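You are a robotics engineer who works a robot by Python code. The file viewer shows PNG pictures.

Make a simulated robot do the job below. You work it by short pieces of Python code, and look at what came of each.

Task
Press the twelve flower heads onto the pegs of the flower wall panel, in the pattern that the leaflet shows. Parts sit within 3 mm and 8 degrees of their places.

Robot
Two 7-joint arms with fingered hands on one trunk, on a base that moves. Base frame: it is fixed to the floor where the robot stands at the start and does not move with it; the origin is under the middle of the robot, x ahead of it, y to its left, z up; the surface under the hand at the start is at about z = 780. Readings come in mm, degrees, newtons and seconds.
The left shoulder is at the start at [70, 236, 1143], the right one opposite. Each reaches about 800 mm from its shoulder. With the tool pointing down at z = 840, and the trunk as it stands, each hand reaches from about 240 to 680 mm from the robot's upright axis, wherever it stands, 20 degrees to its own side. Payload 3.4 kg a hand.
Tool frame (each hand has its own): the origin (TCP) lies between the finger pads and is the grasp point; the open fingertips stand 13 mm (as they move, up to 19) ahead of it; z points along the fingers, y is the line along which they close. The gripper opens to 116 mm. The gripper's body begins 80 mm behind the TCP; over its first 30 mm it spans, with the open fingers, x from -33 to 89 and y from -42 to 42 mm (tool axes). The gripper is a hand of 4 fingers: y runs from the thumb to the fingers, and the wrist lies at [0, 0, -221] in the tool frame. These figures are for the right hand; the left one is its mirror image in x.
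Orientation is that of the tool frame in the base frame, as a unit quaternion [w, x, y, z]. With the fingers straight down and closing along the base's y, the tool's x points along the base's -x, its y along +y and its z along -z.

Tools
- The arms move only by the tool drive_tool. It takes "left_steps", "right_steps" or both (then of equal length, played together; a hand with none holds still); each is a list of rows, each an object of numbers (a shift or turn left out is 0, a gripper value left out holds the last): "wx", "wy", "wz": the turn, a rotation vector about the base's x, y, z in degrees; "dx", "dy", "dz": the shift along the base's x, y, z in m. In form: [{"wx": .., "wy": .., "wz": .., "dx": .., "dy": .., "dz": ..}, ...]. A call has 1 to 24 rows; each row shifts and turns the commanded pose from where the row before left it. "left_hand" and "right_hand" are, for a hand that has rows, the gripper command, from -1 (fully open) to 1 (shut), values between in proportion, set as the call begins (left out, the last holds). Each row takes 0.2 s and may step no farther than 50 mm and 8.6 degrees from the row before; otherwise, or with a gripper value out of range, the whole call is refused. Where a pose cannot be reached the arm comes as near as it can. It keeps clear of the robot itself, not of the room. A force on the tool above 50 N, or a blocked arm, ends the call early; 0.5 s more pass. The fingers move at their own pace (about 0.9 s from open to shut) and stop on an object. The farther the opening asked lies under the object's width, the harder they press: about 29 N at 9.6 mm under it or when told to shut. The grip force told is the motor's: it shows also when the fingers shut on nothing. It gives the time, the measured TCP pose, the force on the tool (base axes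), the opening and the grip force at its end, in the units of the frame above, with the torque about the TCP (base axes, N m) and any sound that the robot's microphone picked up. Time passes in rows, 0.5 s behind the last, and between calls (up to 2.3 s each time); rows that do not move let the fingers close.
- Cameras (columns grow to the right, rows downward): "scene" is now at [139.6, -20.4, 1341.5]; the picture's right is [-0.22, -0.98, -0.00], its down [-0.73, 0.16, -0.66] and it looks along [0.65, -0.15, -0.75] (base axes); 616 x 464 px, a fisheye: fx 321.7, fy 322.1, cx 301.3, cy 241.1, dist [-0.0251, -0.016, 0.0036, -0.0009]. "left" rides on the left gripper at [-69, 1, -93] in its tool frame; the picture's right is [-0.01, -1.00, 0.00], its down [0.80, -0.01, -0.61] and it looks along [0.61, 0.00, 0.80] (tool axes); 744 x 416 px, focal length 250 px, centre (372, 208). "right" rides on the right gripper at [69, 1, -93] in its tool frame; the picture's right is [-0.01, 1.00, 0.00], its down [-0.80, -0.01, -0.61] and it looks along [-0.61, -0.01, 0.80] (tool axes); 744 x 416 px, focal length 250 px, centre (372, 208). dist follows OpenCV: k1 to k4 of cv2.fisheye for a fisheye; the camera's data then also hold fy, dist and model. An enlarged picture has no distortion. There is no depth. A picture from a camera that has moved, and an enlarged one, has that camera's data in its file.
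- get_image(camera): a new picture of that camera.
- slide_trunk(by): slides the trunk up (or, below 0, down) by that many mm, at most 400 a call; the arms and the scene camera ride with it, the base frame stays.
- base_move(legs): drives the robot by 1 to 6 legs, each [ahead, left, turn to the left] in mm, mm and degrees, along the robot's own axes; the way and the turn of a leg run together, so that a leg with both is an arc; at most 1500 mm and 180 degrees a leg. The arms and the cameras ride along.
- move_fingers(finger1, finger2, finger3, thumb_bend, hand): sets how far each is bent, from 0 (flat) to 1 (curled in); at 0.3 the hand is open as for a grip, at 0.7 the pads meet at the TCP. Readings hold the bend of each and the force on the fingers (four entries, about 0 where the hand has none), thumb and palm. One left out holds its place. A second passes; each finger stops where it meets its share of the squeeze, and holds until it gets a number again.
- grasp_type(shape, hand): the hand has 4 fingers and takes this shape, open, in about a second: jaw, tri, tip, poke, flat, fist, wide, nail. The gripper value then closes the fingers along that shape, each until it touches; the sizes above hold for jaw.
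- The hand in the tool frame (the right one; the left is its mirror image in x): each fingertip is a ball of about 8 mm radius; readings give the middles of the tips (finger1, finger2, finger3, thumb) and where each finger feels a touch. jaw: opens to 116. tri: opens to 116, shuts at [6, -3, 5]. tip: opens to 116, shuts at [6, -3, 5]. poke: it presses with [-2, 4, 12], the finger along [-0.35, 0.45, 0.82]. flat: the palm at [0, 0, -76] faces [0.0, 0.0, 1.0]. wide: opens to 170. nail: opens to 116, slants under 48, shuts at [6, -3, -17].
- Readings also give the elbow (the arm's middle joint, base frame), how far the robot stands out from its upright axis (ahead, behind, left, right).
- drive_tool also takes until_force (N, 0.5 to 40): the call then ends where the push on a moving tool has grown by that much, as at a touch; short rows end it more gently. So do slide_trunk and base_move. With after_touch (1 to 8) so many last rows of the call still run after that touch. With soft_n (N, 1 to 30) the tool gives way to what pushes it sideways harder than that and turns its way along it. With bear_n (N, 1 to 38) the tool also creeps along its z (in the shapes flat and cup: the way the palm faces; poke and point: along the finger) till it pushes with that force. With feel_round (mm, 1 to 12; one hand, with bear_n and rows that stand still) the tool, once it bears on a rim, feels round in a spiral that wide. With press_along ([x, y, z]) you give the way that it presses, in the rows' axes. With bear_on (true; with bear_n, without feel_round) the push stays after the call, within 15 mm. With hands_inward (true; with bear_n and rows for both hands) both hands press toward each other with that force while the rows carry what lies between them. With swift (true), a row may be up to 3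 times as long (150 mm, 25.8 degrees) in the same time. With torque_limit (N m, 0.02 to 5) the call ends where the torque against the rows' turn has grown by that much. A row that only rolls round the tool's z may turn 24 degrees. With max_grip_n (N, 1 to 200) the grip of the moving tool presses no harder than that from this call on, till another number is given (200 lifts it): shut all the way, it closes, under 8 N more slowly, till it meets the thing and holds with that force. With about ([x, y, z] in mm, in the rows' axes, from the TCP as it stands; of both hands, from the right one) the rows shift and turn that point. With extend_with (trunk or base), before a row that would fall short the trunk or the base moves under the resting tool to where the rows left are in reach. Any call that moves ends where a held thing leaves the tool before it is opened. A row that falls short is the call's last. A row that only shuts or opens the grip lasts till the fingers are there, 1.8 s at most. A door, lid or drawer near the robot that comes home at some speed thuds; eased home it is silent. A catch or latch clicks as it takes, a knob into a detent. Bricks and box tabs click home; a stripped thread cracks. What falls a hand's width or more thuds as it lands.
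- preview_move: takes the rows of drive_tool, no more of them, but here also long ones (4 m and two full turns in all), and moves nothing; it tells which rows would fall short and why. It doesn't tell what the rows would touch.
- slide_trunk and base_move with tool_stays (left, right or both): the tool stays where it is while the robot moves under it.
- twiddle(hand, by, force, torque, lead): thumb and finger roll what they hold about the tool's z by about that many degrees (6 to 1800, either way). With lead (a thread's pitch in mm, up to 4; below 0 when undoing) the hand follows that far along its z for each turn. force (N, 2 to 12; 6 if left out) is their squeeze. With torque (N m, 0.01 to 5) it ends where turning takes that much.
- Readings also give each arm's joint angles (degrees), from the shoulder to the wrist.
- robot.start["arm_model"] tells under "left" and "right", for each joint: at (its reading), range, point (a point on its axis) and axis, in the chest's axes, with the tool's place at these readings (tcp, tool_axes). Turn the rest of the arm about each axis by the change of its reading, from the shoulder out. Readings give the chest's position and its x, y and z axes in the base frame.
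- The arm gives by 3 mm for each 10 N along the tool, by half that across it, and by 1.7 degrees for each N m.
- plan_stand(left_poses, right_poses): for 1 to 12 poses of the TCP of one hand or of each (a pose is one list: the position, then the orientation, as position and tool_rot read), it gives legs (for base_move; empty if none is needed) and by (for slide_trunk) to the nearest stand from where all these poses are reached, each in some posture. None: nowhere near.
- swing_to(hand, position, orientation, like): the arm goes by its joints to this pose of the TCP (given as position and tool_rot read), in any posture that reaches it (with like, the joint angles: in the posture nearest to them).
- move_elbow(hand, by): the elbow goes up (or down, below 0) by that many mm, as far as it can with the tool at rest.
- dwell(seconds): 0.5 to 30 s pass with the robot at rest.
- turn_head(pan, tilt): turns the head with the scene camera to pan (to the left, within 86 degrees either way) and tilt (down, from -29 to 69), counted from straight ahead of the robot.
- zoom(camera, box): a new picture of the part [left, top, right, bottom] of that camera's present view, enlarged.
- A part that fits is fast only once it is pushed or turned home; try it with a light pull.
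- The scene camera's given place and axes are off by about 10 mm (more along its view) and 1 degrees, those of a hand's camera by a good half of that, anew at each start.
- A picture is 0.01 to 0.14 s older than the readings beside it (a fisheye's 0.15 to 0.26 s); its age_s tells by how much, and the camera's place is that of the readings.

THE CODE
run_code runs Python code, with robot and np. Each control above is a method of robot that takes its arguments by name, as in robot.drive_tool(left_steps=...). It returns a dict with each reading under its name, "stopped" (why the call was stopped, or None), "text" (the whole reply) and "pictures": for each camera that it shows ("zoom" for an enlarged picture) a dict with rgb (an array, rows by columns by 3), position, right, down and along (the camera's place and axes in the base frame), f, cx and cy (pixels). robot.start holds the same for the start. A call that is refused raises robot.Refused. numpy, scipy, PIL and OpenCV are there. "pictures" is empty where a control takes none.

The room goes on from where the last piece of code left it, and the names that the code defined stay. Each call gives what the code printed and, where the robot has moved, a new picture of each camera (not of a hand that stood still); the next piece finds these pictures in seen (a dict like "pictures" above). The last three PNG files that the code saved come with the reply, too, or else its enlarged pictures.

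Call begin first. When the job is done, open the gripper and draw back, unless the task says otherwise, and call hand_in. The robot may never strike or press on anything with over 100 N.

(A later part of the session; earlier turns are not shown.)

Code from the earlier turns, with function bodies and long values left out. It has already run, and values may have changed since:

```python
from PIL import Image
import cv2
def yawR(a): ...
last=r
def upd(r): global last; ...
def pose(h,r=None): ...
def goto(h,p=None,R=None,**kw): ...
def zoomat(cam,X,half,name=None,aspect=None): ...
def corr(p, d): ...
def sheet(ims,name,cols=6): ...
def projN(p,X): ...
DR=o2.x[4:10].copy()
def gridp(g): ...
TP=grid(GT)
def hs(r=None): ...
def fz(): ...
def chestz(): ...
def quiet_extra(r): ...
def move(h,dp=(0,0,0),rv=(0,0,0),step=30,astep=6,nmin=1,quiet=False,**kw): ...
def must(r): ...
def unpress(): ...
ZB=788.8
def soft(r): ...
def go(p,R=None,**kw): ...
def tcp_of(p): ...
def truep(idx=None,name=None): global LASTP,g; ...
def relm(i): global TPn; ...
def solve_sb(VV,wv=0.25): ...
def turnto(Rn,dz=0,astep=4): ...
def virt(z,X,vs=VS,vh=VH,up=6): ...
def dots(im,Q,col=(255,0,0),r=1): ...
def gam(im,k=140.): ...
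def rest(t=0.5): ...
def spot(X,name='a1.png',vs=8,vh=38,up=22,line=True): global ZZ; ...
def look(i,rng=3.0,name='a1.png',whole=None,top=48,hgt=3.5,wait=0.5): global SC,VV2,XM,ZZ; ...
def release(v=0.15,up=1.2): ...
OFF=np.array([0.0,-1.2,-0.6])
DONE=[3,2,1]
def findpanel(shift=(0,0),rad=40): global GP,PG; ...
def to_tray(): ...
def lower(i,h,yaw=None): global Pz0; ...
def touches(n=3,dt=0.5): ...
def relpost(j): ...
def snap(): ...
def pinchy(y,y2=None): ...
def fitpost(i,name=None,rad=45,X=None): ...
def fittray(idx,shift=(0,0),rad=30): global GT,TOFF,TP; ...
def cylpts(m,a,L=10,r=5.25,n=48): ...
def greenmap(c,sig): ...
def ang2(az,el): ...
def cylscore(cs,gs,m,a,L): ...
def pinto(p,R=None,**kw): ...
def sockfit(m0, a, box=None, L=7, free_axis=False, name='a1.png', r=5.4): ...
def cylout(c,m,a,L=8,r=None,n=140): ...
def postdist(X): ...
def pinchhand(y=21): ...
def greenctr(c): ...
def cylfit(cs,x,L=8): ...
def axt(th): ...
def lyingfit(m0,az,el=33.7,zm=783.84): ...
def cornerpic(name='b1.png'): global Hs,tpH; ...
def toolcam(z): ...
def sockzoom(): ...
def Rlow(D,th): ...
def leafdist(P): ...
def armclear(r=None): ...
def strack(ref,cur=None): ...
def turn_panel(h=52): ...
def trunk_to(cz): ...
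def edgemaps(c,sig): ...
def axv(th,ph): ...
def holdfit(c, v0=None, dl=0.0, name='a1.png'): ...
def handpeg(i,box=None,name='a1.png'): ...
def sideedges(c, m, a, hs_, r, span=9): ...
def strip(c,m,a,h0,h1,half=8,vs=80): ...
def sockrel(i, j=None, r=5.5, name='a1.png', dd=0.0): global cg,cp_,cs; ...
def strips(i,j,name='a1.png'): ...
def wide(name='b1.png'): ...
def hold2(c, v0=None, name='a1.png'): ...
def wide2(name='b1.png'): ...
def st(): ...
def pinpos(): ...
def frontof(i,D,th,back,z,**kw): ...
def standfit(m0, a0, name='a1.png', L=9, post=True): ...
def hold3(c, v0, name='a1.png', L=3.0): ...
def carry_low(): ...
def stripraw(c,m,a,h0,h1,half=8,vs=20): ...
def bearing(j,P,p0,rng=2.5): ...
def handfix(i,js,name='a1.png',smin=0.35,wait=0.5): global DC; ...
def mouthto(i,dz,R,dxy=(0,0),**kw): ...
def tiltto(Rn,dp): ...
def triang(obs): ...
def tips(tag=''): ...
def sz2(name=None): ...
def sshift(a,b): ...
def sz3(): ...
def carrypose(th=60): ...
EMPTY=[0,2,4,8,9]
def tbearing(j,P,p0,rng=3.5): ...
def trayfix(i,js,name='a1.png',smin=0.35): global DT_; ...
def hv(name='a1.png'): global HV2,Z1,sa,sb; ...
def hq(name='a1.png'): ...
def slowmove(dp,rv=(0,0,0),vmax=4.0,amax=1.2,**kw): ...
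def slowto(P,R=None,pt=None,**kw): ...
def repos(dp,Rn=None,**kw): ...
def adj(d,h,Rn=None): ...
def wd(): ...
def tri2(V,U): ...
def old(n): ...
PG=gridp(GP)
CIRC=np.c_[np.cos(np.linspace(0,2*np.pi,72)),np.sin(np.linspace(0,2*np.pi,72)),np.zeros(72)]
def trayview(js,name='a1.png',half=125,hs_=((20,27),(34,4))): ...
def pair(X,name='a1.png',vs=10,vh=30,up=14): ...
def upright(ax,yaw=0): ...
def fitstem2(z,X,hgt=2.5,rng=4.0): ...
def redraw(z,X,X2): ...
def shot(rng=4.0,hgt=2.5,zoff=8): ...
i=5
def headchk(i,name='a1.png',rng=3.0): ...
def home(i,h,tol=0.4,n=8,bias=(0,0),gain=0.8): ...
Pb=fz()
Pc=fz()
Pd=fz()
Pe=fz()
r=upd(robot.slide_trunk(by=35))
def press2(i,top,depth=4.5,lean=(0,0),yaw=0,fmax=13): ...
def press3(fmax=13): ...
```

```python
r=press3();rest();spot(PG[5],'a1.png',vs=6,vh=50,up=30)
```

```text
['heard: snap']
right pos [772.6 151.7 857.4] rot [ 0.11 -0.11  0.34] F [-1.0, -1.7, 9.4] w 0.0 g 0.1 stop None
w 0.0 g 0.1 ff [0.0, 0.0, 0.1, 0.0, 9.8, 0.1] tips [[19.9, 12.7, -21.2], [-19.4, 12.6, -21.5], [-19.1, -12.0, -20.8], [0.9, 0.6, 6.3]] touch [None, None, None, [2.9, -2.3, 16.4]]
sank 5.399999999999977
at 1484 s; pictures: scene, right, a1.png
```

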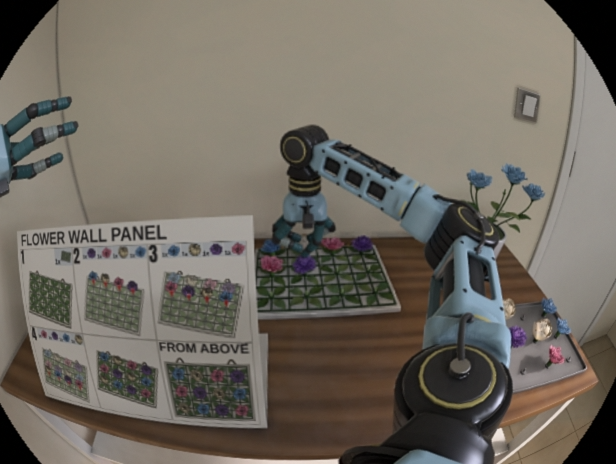

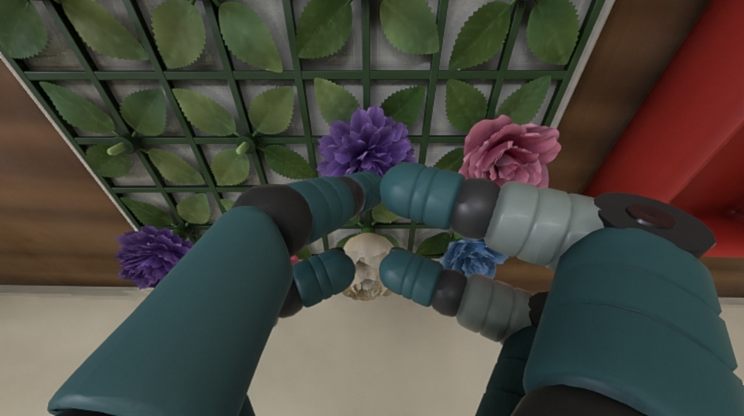

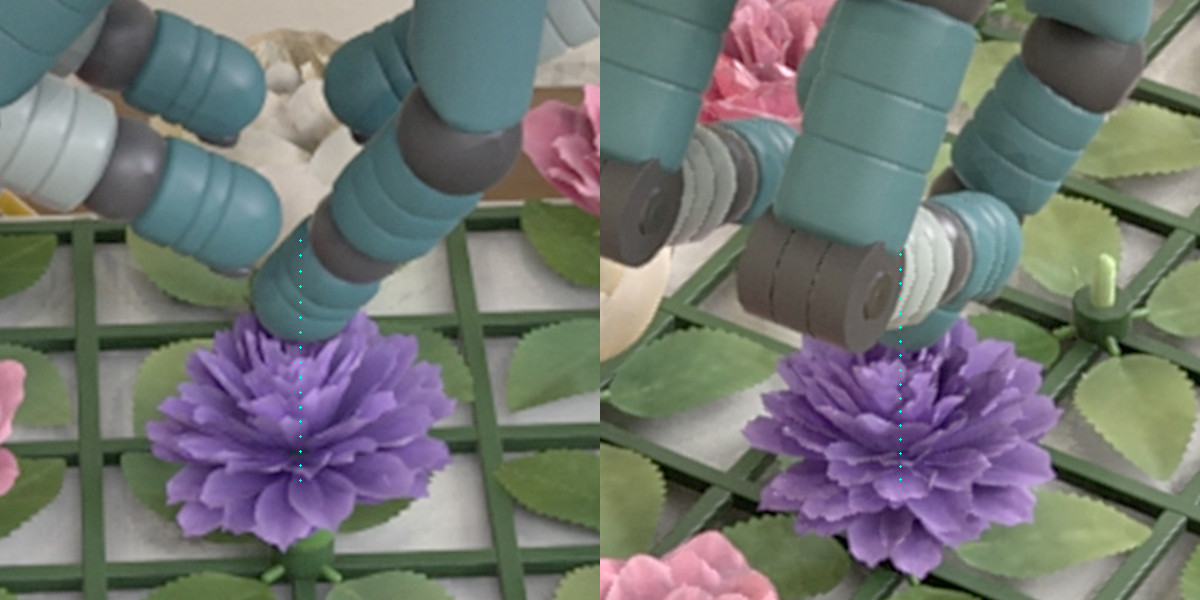

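```python
unpress();DONE.append(5)
must(goto('right',[730,70,905],yawR(0),step=20,quiet=True));rest();g_=findpanel()
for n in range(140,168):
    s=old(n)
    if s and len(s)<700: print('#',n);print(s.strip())
```

```text
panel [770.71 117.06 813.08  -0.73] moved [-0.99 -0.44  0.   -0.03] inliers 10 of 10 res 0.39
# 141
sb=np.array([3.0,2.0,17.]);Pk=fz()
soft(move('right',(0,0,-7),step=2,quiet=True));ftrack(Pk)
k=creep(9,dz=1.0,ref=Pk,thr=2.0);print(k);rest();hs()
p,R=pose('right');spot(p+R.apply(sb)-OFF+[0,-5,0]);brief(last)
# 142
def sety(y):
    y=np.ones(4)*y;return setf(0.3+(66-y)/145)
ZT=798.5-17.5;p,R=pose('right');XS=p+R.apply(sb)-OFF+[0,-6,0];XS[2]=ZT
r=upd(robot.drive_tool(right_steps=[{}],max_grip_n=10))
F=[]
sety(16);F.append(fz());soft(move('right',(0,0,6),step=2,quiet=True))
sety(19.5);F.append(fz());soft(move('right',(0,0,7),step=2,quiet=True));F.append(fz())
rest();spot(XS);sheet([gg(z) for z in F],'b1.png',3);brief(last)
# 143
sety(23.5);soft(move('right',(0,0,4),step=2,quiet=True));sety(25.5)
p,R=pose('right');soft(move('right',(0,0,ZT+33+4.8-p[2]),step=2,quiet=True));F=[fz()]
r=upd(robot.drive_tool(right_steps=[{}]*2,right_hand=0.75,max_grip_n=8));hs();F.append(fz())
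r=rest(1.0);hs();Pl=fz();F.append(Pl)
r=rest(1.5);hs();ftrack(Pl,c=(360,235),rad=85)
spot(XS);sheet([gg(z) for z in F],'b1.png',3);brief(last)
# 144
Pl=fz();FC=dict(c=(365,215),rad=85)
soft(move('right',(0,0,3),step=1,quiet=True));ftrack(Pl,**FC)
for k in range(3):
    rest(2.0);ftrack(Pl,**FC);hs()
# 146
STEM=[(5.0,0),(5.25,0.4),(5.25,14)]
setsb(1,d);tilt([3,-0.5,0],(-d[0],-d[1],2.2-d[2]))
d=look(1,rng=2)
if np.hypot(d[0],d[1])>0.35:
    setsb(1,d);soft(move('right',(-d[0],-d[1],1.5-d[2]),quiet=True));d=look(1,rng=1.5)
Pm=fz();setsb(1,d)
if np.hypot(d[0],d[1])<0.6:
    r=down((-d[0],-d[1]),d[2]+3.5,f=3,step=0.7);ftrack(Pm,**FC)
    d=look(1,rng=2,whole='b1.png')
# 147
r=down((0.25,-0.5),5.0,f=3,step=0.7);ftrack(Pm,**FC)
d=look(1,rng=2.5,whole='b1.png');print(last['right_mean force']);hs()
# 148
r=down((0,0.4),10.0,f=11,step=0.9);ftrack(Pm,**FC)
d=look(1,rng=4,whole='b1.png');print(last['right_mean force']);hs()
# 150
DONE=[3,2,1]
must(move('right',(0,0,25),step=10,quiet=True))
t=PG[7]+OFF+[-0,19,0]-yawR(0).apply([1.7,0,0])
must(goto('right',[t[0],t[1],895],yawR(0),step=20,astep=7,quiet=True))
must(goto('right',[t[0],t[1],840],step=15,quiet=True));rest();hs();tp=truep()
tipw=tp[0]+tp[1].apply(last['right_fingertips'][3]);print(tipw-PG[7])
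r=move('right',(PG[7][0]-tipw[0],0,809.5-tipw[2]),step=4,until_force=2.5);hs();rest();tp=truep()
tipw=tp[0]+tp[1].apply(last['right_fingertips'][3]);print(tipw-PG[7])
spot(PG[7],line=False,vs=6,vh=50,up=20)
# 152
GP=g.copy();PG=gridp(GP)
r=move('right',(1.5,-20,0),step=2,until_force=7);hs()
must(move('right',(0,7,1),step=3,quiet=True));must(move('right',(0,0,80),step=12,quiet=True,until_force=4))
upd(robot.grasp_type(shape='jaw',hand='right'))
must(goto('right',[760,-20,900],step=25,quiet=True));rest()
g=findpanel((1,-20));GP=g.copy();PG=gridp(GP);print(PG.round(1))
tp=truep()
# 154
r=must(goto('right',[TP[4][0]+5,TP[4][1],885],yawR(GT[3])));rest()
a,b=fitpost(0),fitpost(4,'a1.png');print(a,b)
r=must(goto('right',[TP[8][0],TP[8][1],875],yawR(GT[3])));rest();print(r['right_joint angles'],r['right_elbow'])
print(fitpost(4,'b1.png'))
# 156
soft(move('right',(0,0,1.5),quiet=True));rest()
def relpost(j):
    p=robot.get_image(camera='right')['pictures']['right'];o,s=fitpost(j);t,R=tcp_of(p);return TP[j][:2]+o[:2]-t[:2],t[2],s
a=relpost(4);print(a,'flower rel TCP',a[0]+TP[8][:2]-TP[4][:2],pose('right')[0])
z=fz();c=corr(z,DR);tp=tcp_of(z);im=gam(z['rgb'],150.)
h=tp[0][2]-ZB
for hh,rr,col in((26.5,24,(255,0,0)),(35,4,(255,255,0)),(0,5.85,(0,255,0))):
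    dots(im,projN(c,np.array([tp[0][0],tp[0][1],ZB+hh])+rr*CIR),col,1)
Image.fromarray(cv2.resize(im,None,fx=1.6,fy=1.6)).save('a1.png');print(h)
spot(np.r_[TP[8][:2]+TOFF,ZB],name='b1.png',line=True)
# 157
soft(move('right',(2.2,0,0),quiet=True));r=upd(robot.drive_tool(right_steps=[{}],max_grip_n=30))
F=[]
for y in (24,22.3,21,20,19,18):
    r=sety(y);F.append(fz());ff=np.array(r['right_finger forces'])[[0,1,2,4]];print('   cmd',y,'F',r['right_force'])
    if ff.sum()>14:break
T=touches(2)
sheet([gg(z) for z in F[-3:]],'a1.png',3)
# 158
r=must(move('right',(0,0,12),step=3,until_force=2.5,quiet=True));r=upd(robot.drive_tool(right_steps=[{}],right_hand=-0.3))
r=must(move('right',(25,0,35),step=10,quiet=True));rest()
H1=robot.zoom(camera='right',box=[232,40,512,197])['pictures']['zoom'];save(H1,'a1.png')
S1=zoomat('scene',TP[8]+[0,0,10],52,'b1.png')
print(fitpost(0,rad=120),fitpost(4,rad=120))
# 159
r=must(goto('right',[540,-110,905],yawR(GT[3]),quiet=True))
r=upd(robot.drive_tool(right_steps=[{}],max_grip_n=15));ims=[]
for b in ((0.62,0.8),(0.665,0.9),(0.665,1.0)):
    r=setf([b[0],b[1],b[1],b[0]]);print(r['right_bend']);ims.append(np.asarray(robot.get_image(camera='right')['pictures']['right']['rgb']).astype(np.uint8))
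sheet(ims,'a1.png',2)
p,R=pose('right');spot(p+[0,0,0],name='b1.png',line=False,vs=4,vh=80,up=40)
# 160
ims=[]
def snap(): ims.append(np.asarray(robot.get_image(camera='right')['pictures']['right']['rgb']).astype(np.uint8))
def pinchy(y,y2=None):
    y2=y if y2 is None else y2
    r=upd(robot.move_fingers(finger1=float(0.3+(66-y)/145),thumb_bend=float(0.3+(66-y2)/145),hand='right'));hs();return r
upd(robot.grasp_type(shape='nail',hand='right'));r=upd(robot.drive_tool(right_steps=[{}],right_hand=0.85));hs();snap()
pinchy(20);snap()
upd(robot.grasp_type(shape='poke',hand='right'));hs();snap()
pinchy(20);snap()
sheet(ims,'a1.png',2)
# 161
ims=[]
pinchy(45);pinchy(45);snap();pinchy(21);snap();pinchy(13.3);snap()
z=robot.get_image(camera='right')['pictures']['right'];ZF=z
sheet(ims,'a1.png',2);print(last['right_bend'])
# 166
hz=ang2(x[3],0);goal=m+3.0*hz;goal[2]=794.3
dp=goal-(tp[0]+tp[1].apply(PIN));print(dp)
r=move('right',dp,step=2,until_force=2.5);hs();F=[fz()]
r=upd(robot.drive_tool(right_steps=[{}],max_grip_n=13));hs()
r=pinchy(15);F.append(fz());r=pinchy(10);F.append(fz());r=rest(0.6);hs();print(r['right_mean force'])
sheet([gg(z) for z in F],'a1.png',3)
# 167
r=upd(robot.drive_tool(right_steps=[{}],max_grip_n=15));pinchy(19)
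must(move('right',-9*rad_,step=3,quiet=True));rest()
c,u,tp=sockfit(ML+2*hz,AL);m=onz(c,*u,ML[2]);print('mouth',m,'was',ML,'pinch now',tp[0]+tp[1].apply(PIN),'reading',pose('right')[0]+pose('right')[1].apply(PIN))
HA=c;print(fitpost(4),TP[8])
at 1489 s; pictures: scene, right, 3003_zoom.png, 3005_zoom.png
```

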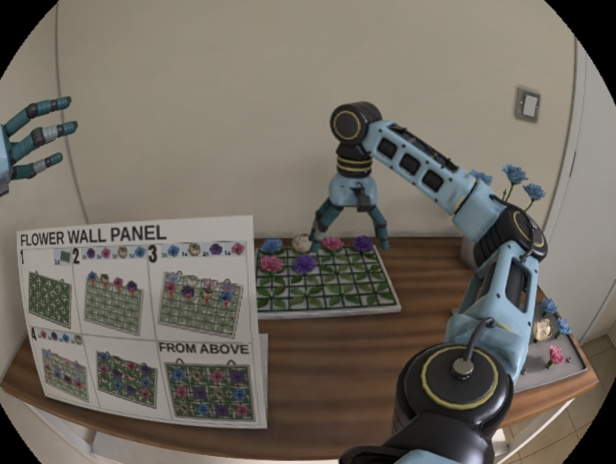

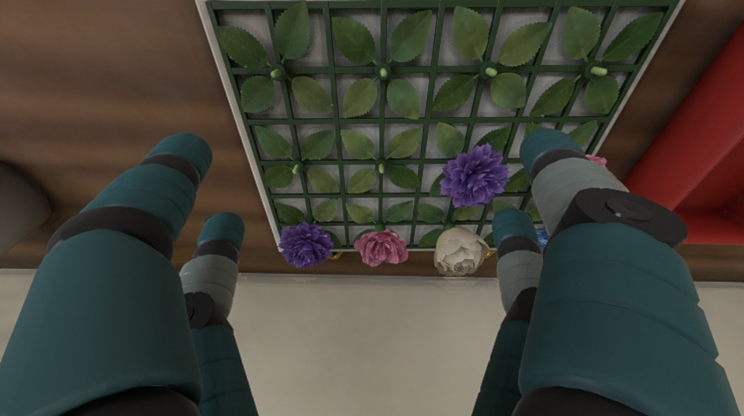

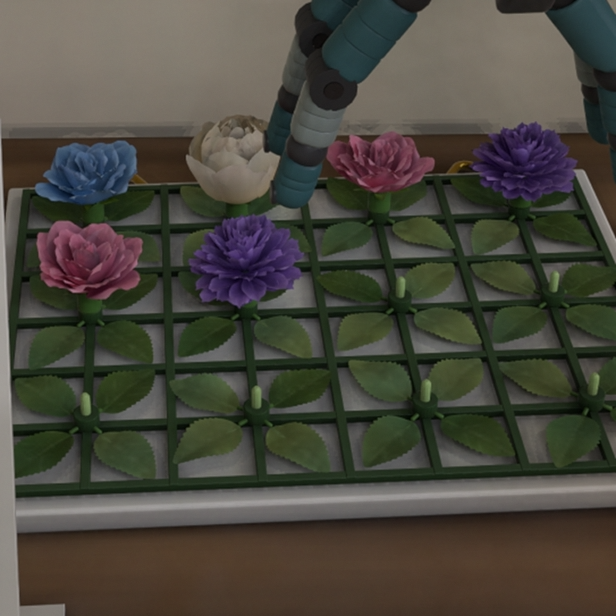

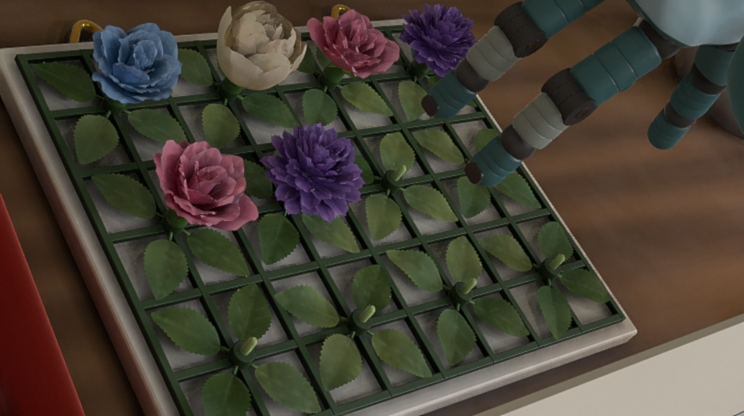

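```python
GP=g_;PG=gridp(GP)
to_tray()
upd(robot.drive_tool(right_steps=[{}],right_hand=-0.6,max_grip_n=10))
must(goto('right',[520,-290,905],yawR(-5.7),step=20,quiet=True));rest()
for j in (9,11,2,4): print(j,fitpost(j,rad=35))
Zt=trayview([6],half=100,hs_=((33,25),(48,4)))
```

```text
base [98.6, 150.6, 3.3] None []
[80.8, 132.6, -74.9, 133.5, 100.1, -91.7, -48.0] [30.9, -308.9, 1180.8] left [ 673.4    5.5 1334.2]
9 (array([-3.01, -3.68,  0.  ]), 0.0)
11 (array([ 1.85, -3.26,  0.  ]), 0.0)
2 (array([-1.12, -0.14,  0.  ]), 0.93)
4 (array([-0.64, -0.29,  0.  ]), 0.92)
at 1502 s; pictures: scene, right, left, a1.png
```

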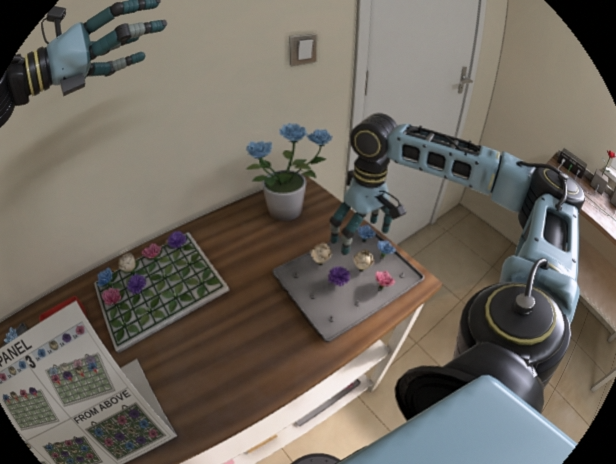

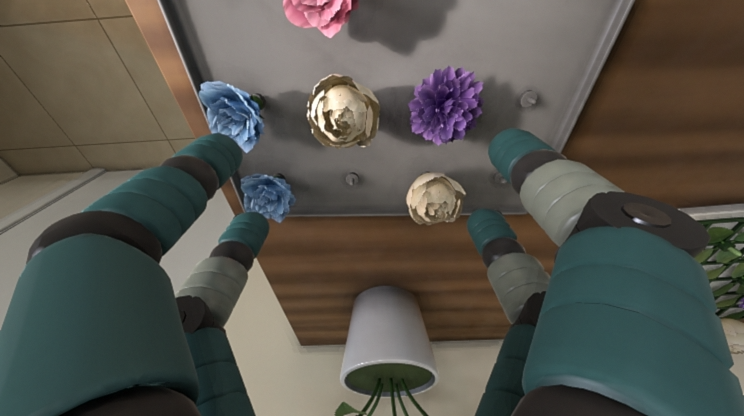

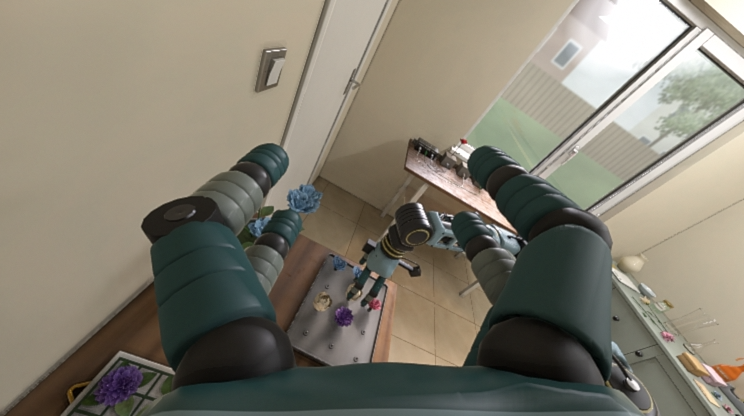

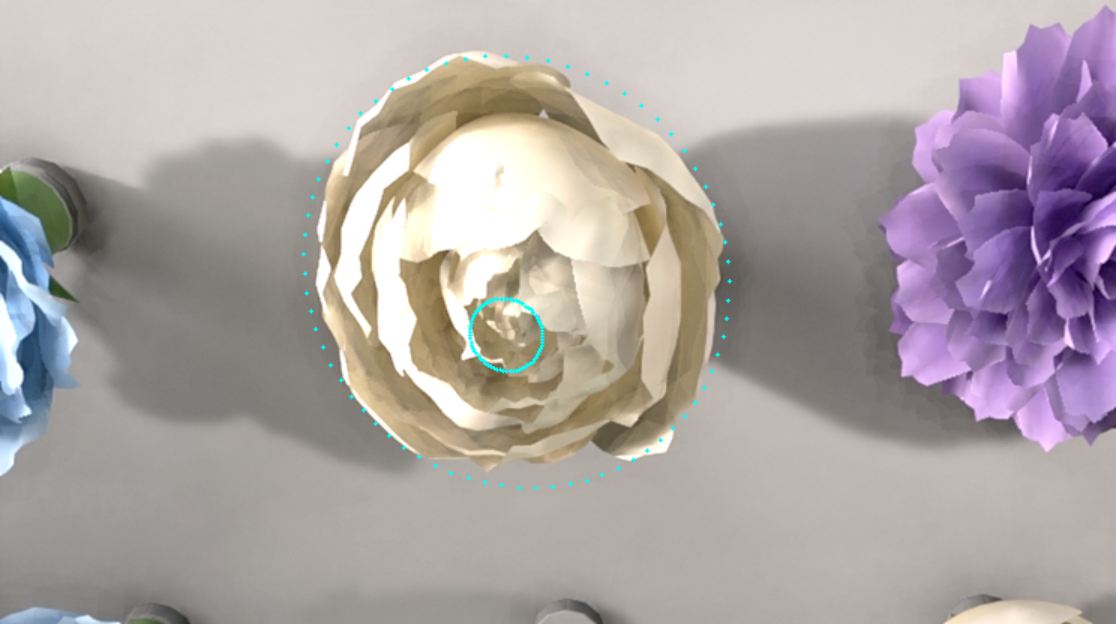

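```python
TOFF=np.array([-1.0,-0.2]);R=yawR(-5.7);t=TP[6][:2]+TOFF
r=upd(robot.drive_tool(right_steps=[{}],right_hand=0.26,max_grip_n=8));hs()
must(goto('right',[t[0],t[1],ZB+68],R,step=10,quiet=True));rest();print(fitpost(2,rad=30),pose('right')[0]-np.r_[t,ZB+4.8])
must(goto('right',[t[0],t[1],ZB+34.5+4.8],R,step=3,quiet=True,until_force=2.5));rest();hs();print(pose('right')[0]-np.r_[t,ZB+4.8])
def tooldraw(name='a1.png',rings=((4.5,24),(-9,4))):
    z=fz();c=corr(z,DR);tp=tcp_of(z);im=gam(z['rgb'],200.).copy()
    for zz,rr in rings: dots(im,projN(c,tp[0]+tp[1].apply(rr*CIRC+[0,0,zz])),(0,200,255),1)
    Image.fromarray(cv2.resize(im,None,fx=1.5,fy=1.5)).save(name);return z
P0=tooldraw();z=zoomat('scene',np.r_[t,ZB+30],40,'b1.png')
```

```text
w 43.1 g 0.1 ff [0.0, 0.0, 0.0, 0.0, 0.0, 0.0] tips [[18.7, 29.0, 4.5], [-20.0, 28.8, 4.5], [-18.8, -29.0, 3.6], [18.4, -29.0, 4.2]] touch None
(array([-2.58,  0.32,  0.  ]), 0.78) [ 1.79 -0.21 63.4 ]
w 43.6 g 0.1 ff [0.0, 0.1, 0.0, 0.0, 0.0, 0.1] tips [[18.7, 29.0, 4.5], [-20.0, 28.8, 4.5], [-18.8, -29.0, 3.6], [18.8, -30.0, 3.9]] touch None
[-1.81 -0.11 36.3 ]
at 1509 s; pictures: scene, right, a1.png, b1.png
```

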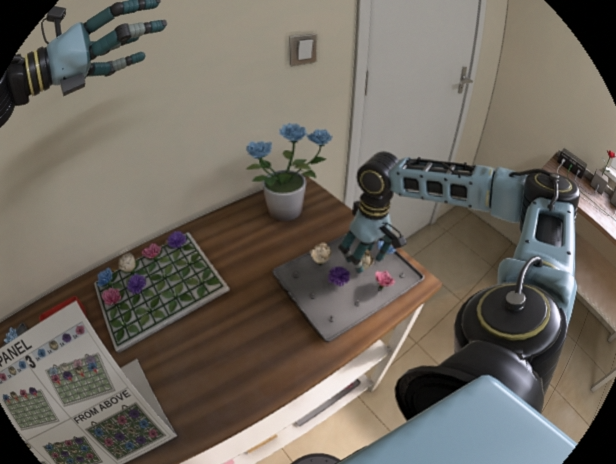

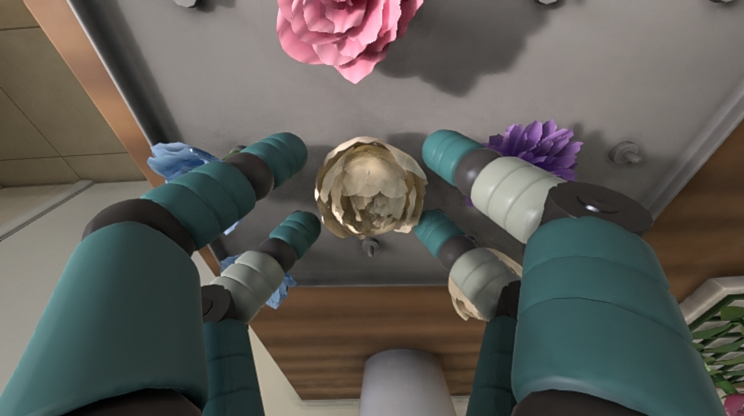

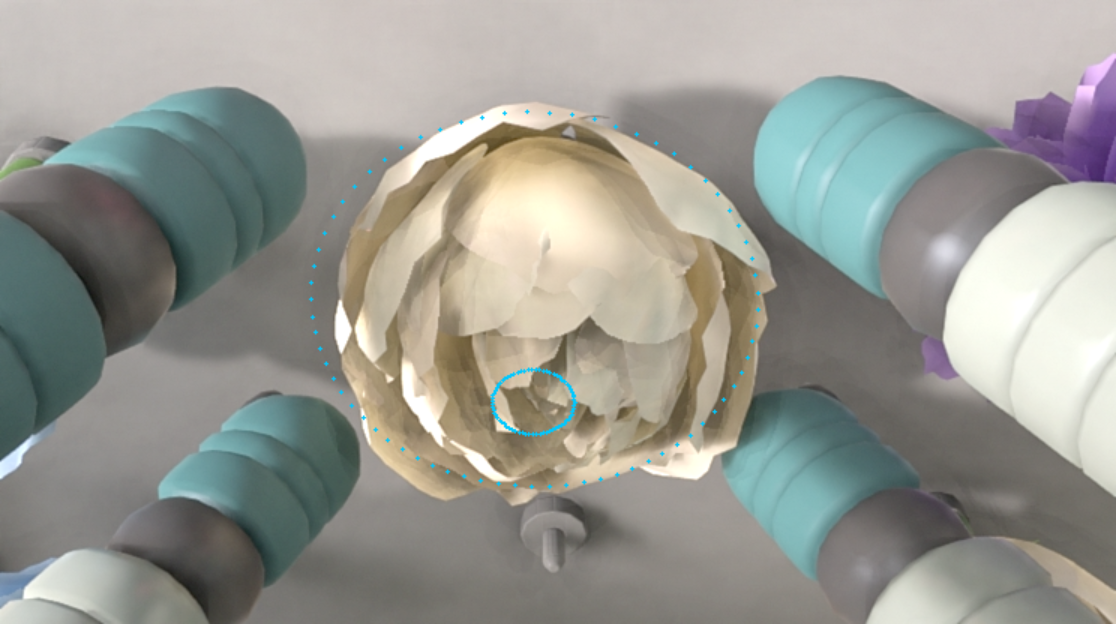

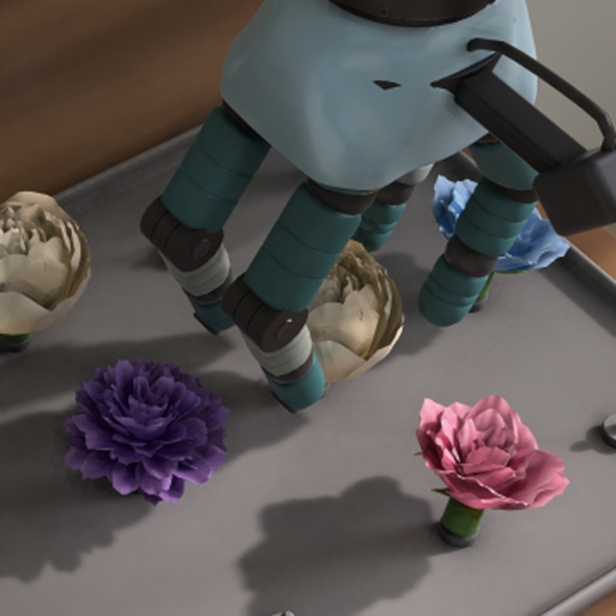

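```python
must(move('right',(0.2,1.5,-0.5),quiet=True));rest();print(pose('right')[0]-np.r_[t,ZB+4.8],fitpost(2,rad=30));P0=fz()
r=upd(robot.drive_tool(right_steps=[{}]*6,right_hand=0.75,max_grip_n=8));hs();print(r['right_force'])
rest(1.0);hs();P1=fz();sheet([gam(P0['rgb'],200.),gam(P1['rgb'],200.)],'a1.png',1)
z=zoomat('scene',np.r_[t,ZB+30],40,'b1.png')
```

```text
[-0.61  0.69 34.8 ] (array([-1.17,  0.26,  0.  ]), 0.69)
w 28.2 g 8.3 ff [3.8, 6.8, 4.7, 0.1, 5.2, 0.0] tips [[19.0, 17.8, 3.4], [-18.9, 21.1, 3.7], [-19.2, -19.9, 3.7], [19.5, -21.1, 3.8]] touch [[14.3, 14.0, 2.7], [-16.4, 16.9, 2.7], [-15.0, -14.7, 2.5], [15.3, -17.1, 1.8]]
[0.0, -0.9, -0.3]
w 28.2 g 7.9 ff [3.8, 6.8, 4.7, 0.0, 5.1, 0.0] tips [[19.0, 17.8, 3.4], [-18.9, 21.1, 3.7], [-19.2, -19.9, 3.7], [19.5, -21.1, 3.8]] touch [[14.1, 13.7, 2.6], [-15.9, 16.8, 2.5], [-14.6, -15.3, 3.1], [15.3, -17.0, 2.1]]
at 1513 s; pictures: scene, right, a1.png, b1.png
```

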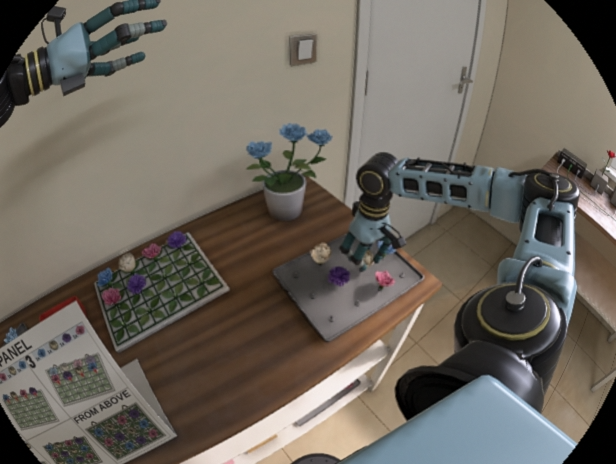

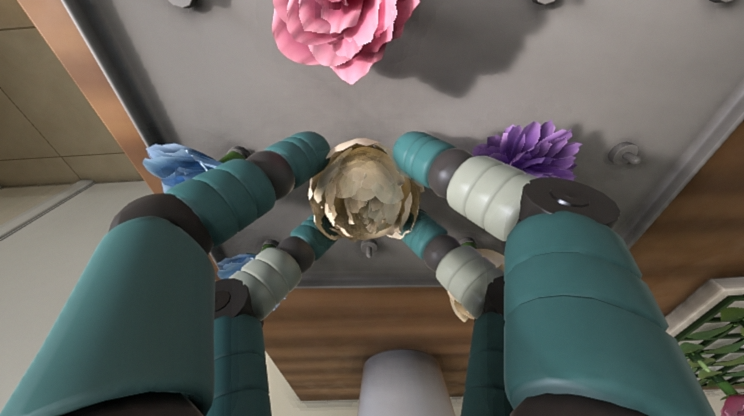

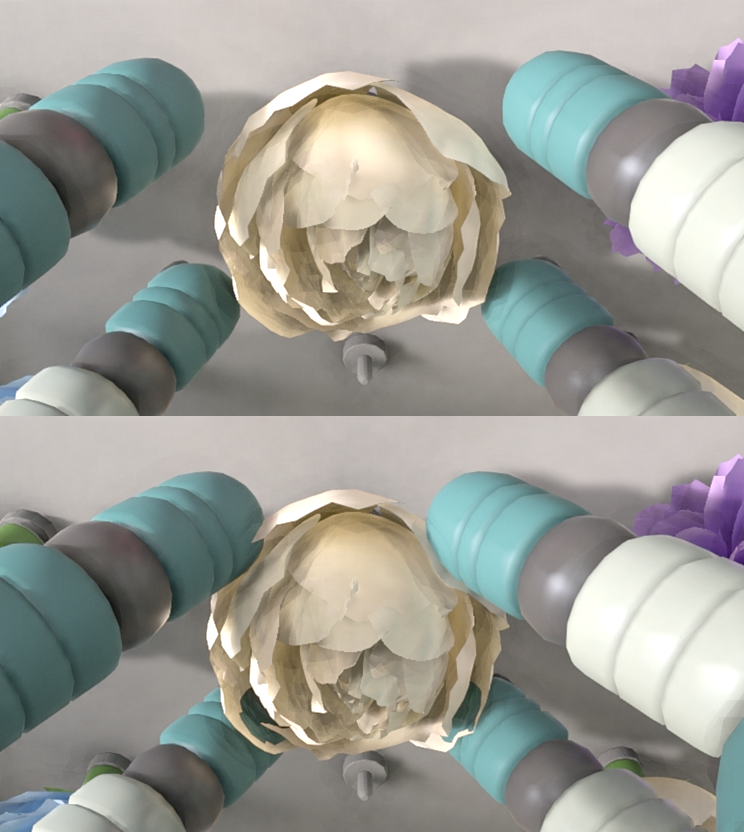

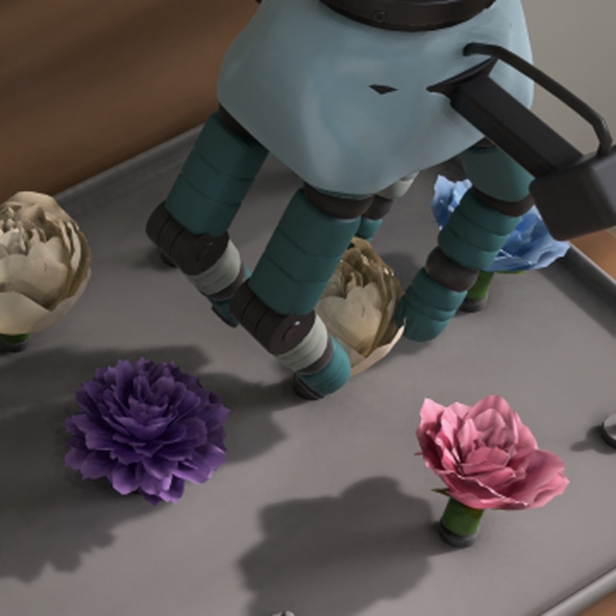

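```python
soft(move('right',(0,0,14),step=2,quiet=True));hs();print(last['right_force'])
soft(move('right',(0,0,45),step=8,quiet=True));rest();hs();P2=fz()
if last['right_grip_force']>5 and last['right_width']>24:
    EMPTY.append(6);turn_panel(52);upd(robot.turn_head(pan=-56,tilt=32))
    i=6;sb=np.array([-0.7,-0.5,38.5]);ax=np.array([0,0,1.])
    go([740,70,905],yawR(-30),step=20);armclear();rest();P3=fz()
    sheet([gam(P1['rgb'],200.),gam(P2['rgb'],200.),gam(P3['rgb'],130.)],'a1.png',2);hs()
```

```text
w 29.3 g 5.3 ff [2.0, 4.8, 3.2, 0.0, 4.3, 0.1] tips [[19.6, 18.4, 3.9], [-18.8, 22.1, 5.1], [-19.2, -19.9, 3.7], [17.6, -20.6, 4.2]] touch [[13.5, 13.8, 2.7], [-16.0, 16.8, 1.9], [-15.3, -15.5, 2.9], [14.0, -16.6, 2.2]]
[0.0, 0.0, -0.2]
w 29.4 g 5.3 ff [2.0, 4.7, 3.3, 0.0, 4.1, 0.1] tips [[19.6, 18.4, 3.9], [-18.8, 22.1, 5.1], [-19.2, -19.9, 3.7], [17.6, -20.6, 4.2]] touch [[14.6, 14.2, 2.9], [-15.8, 16.7, 2.1], [-14.7, -15.2, 3.7], [15.2, -16.7, 2.4]]
base [96.7, 152.0, 51.5] None ['right_touch: [[13.7, 13.9, 2.2], [-16.2, 16.7, 1.9], [-14.7, -14.9, 3.4], [15.5, -16.5, 2.5]]']
w 29.2 g 5.3 ff [1.7, 5.1, 3.2, 0.0, 4.3, 0.0] tips [[18.6, 17.9, 3.9], [-19.0, 21.8, 3.9], [-19.2, -19.9, 3.7], [18.4, -21.7, 3.9]] touch [[13.7, 13.9, 2.2], [-16.2, 16.7, 1.9], [-14.7, -14.9, 3.4], [15.5, -16.5, 2.5]]
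   elbow [ 443.5 -183.4 1183.8] wrist [ 614.   67. 1146.] forearm-leaflet 191 joints [74.5, 122.9, -79.3, 132.7, 94.1, -82.7, -39.7]
   elbow [ 515.9 -138.7 1166.3] wrist [ 741.   69. 1124.] forearm-leaflet 231 joints [70.1, 104.1, -77.6, 100.9, 93.1, -82.5, -11.1]
w 29.7 g 5.9 ff [2.0, 5.1, 3.2, 0.1, 3.7, 0.0] tips [[18.6, 17.9, 3.9], [-18.7, 21.0, 2.8], [-19.0, -20.0, 2.8], [18.4, -21.7, 3.9]] touch [[14.5, 13.7, 1.7], [-15.6, 17.1, 2.7], [-15.2, -14.7, 1.9], [14.8, -15.8, 2.7]]
at 1527 s; pictures: scene, right, left, a1.png
```

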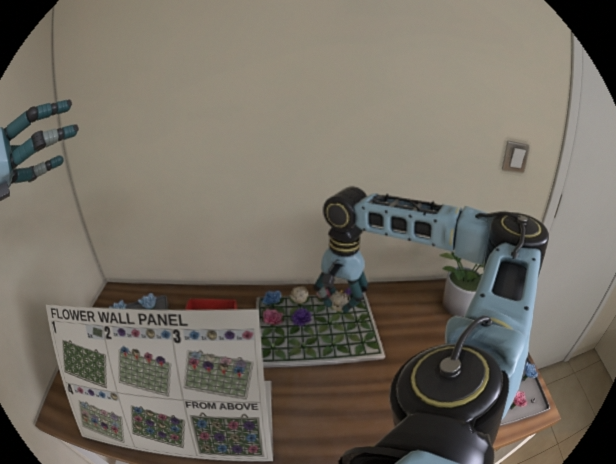

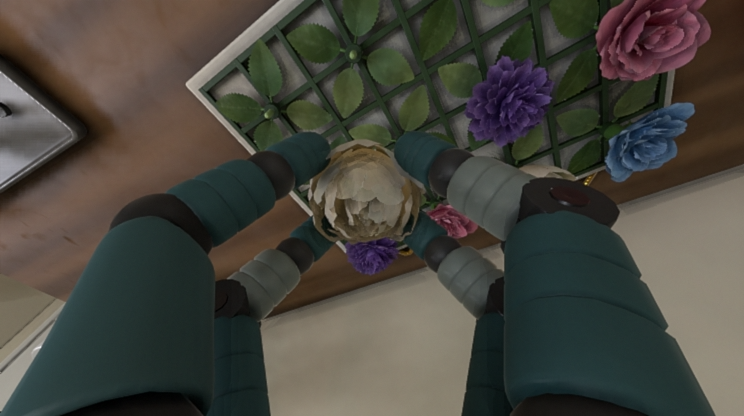

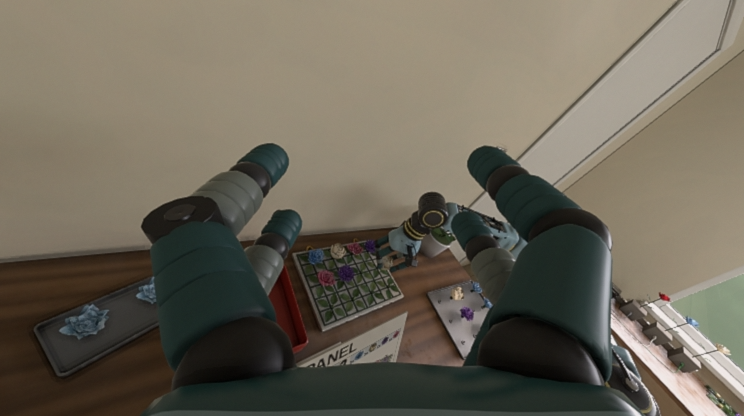

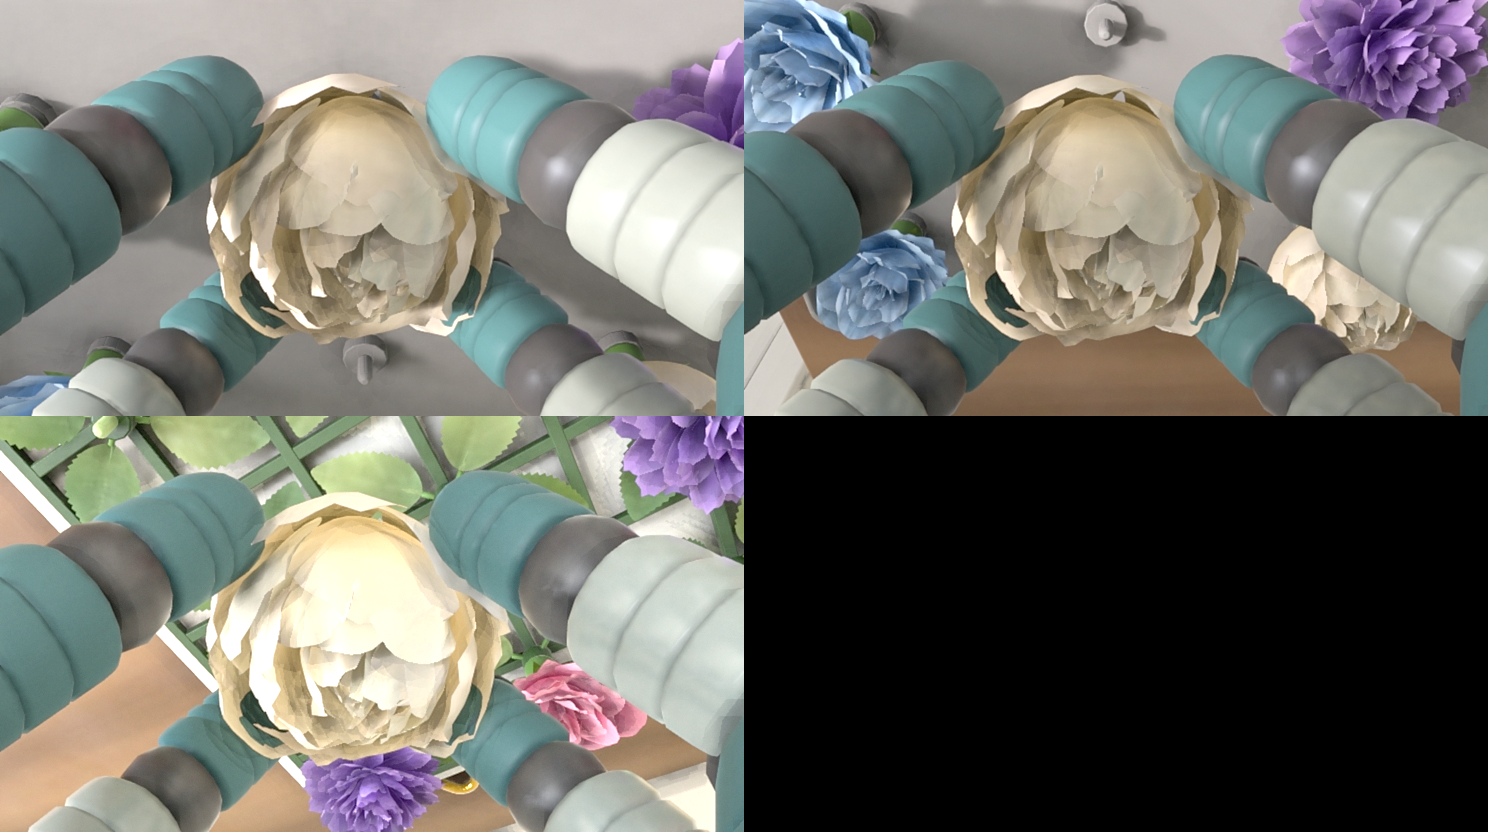

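```python
M=(PG[6]+PG[7])/2+[0,0,16]
R=upright(ax,0);go(M+OFF-R.apply(sb),R,step=8);trunk_to(965);armclear();rest()
S1,im1=shot(rng=4,hgt=4)
turnto(upright(ax,-100),astep=6);rest();armclear()
S2,im2=shot(rng=4,hgt=4);sheet([im1,im2],'a1.png',2);hs();sbn=solve_sb([S1,S2])
ims=[]
for z,tp,uv in (S1,S2):
    X=tp[0]+tp[1].apply(sbn);v=virt(z,X,vs=8,vh=38,up=22);im=gam(v['rgb'],170.);dots(im,projN(v,X+np.arange(0,52,3)[:,None]*[0,0,1.]),(0,150,255),1);ims.append(im)
sheet(ims,'b1.png',2)
```

```text
chest 966.7 left [ 590.2  486.2 1153. ]
   elbow [ 533.4 -117.7  982.3] wrist [ 768.   48. 1090.] forearm-leaflet 245 joints [81.4, 97.6, -60.3, 87.2, 90.3, -111.2, -48.8]
bars off [ 1.26 -1.85 -0.23] score 0.65 n 306
   scene shift [ 6.7 -1.1] n 5 of 5 sd [0.37 0.2 ]
score 0.91 err (right,up) [-0.81  1.81] pred [767.93  47.9  830.15] elev 33.7
   elbow [ 536.2 -118.2  981.5] wrist [ 769.   48. 1090.] forearm-leaflet 246 joints [79.9, 97.3, -58.7, 87.1, 89.8, -111.2, 51.4]
bars off [ 0.97 -0.21 -0.92] score 0.44 n 241
   scene shift [ 7.  -0.6] n 5 of 5 sd [0.22 0.28]
score 0.92 err (right,up) [-0.69  2.75] pred [767.81  47.95 829.82] elev 33.6
w 28.2 g 5.3 ff [1.7, 5.0, 3.1, 0.1, 4.6, 0.0] tips [[18.6, 17.9, 3.9], [-18.0, 20.9, 4.2], [-18.3, -20.8, 3.7], [17.7, -20.9, 4.3]] touch [[13.8, 13.4, 2.2], [-15.7, 16.2, 2.1], [-15.0, -15.7, 3.2], [15.0, -17.2, 2.4]]
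sb [-0.1  0.5 35.8] [[-0.0, 0.02], [-0.0, -0.02]]
at 1537 s; pictures: scene, right, left, a1.png, b1.png
```

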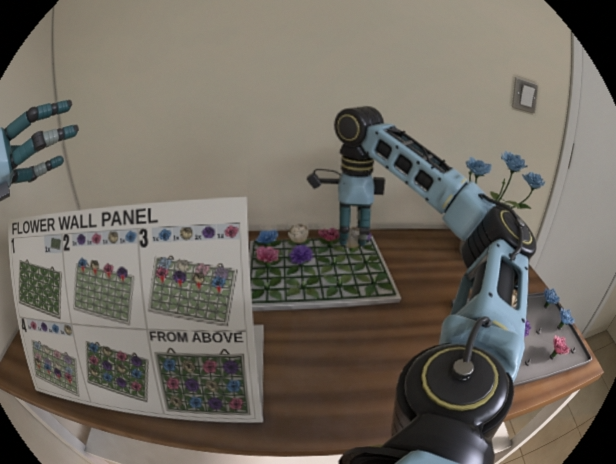

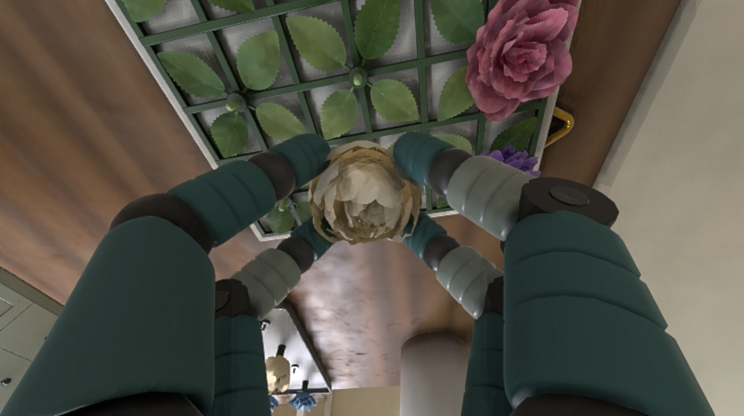

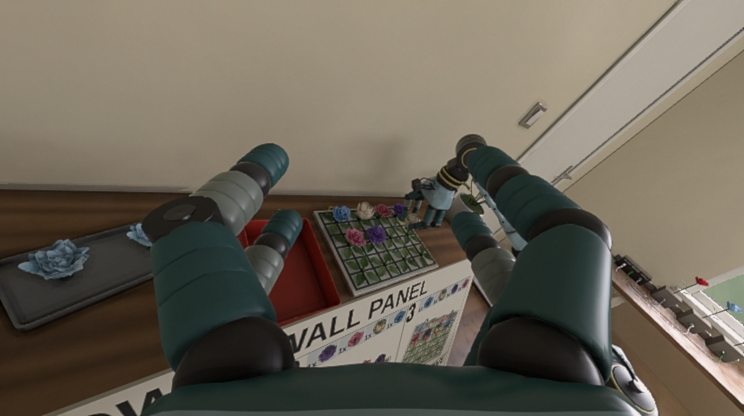

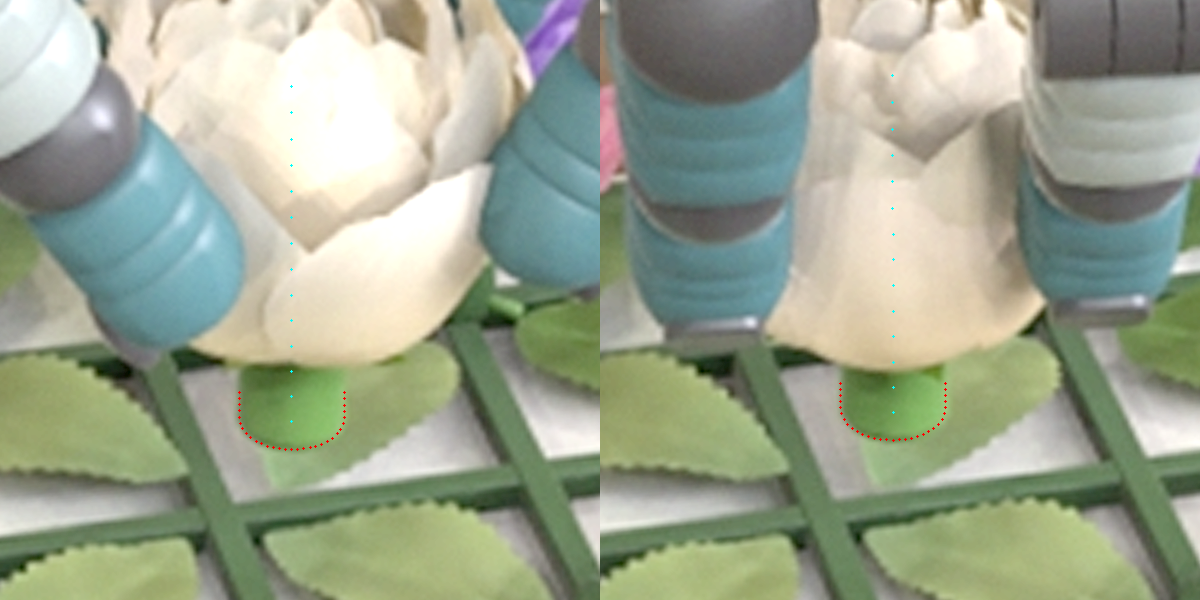

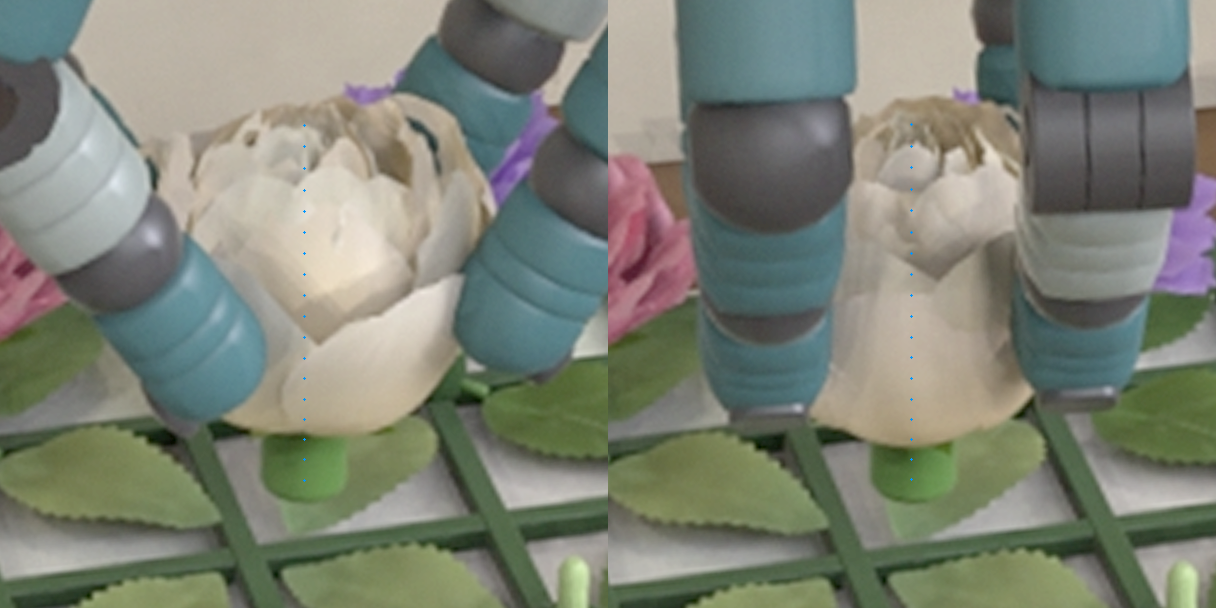

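```python
sb=sbn;i=6;ax=np.array([0.02,0,1.]);R6=upright(ax,0);turnto(R6,astep=6)
go(PG[i]+OFF+[0,0,14]-R6.apply(sb),R6,step=8);rest();d=relm(i)
soft(slowmove([-d[0],-d[1],5-d[2]],vmax=3))
d=home(i,3.0);d=headchk(i);hs()
d2=look(i,rng=2,name='b1.png')
```

```text
bars off [ 1.02 -1.7   0.09] score 0.60 n 323
   mouth rel tip [-0.72 -0.38 12.14]
bars off [ 1.52 -1.68 -0.75] score 0.63 n 301
   mouth rel tip [ 0.65 -0.25  5.57]
bars off [ 0.2  -1.76 -0.27] score 0.66 n 294
   mouth rel tip [0.09 0.37 3.65]
bars off [ 0.21 -1.75 -0.28] score 0.63 n 295
   mouth rel tip [0.08 0.36 3.66]
   scene shift [ 6.6 -0.7] n 5 of 5 sd [0.4  0.45]
head score 0.89 err (right,up) [-0.25  0.75]
w 28.8 g 5.2 ff [1.6, 4.9, 3.1, 0.0, 4.0, 0.0] tips [[19.2, 18.0, 4.1], [-19.1, 21.3, 2.4], [-19.1, -20.4, 3.8], [19.2, -19.9, 3.8]] touch [[14.2, 13.3, 2.5], [-15.8, 16.0, 1.7], [-15.2, -15.3, 3.9], [15.2, -16.5, 1.7]]
bars off [ 0.2  -1.76 -0.27] score 0.62 n 294
   mouth rel tip [0.08 0.36 3.66]
   scene shift [ 6.6 -0.7] n 5 of 5 sd [0.38 0.47]
   left shift [ 0.7 -0.3] n 3 of 3 sd [0.25 0.16]
   fit scores [0.89 0.97] best alone [0.9, 0.97]
MOUTH [0.28 0.51 4.46]
at 1548 s; pictures: scene, right, a1.png, b1.png
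```

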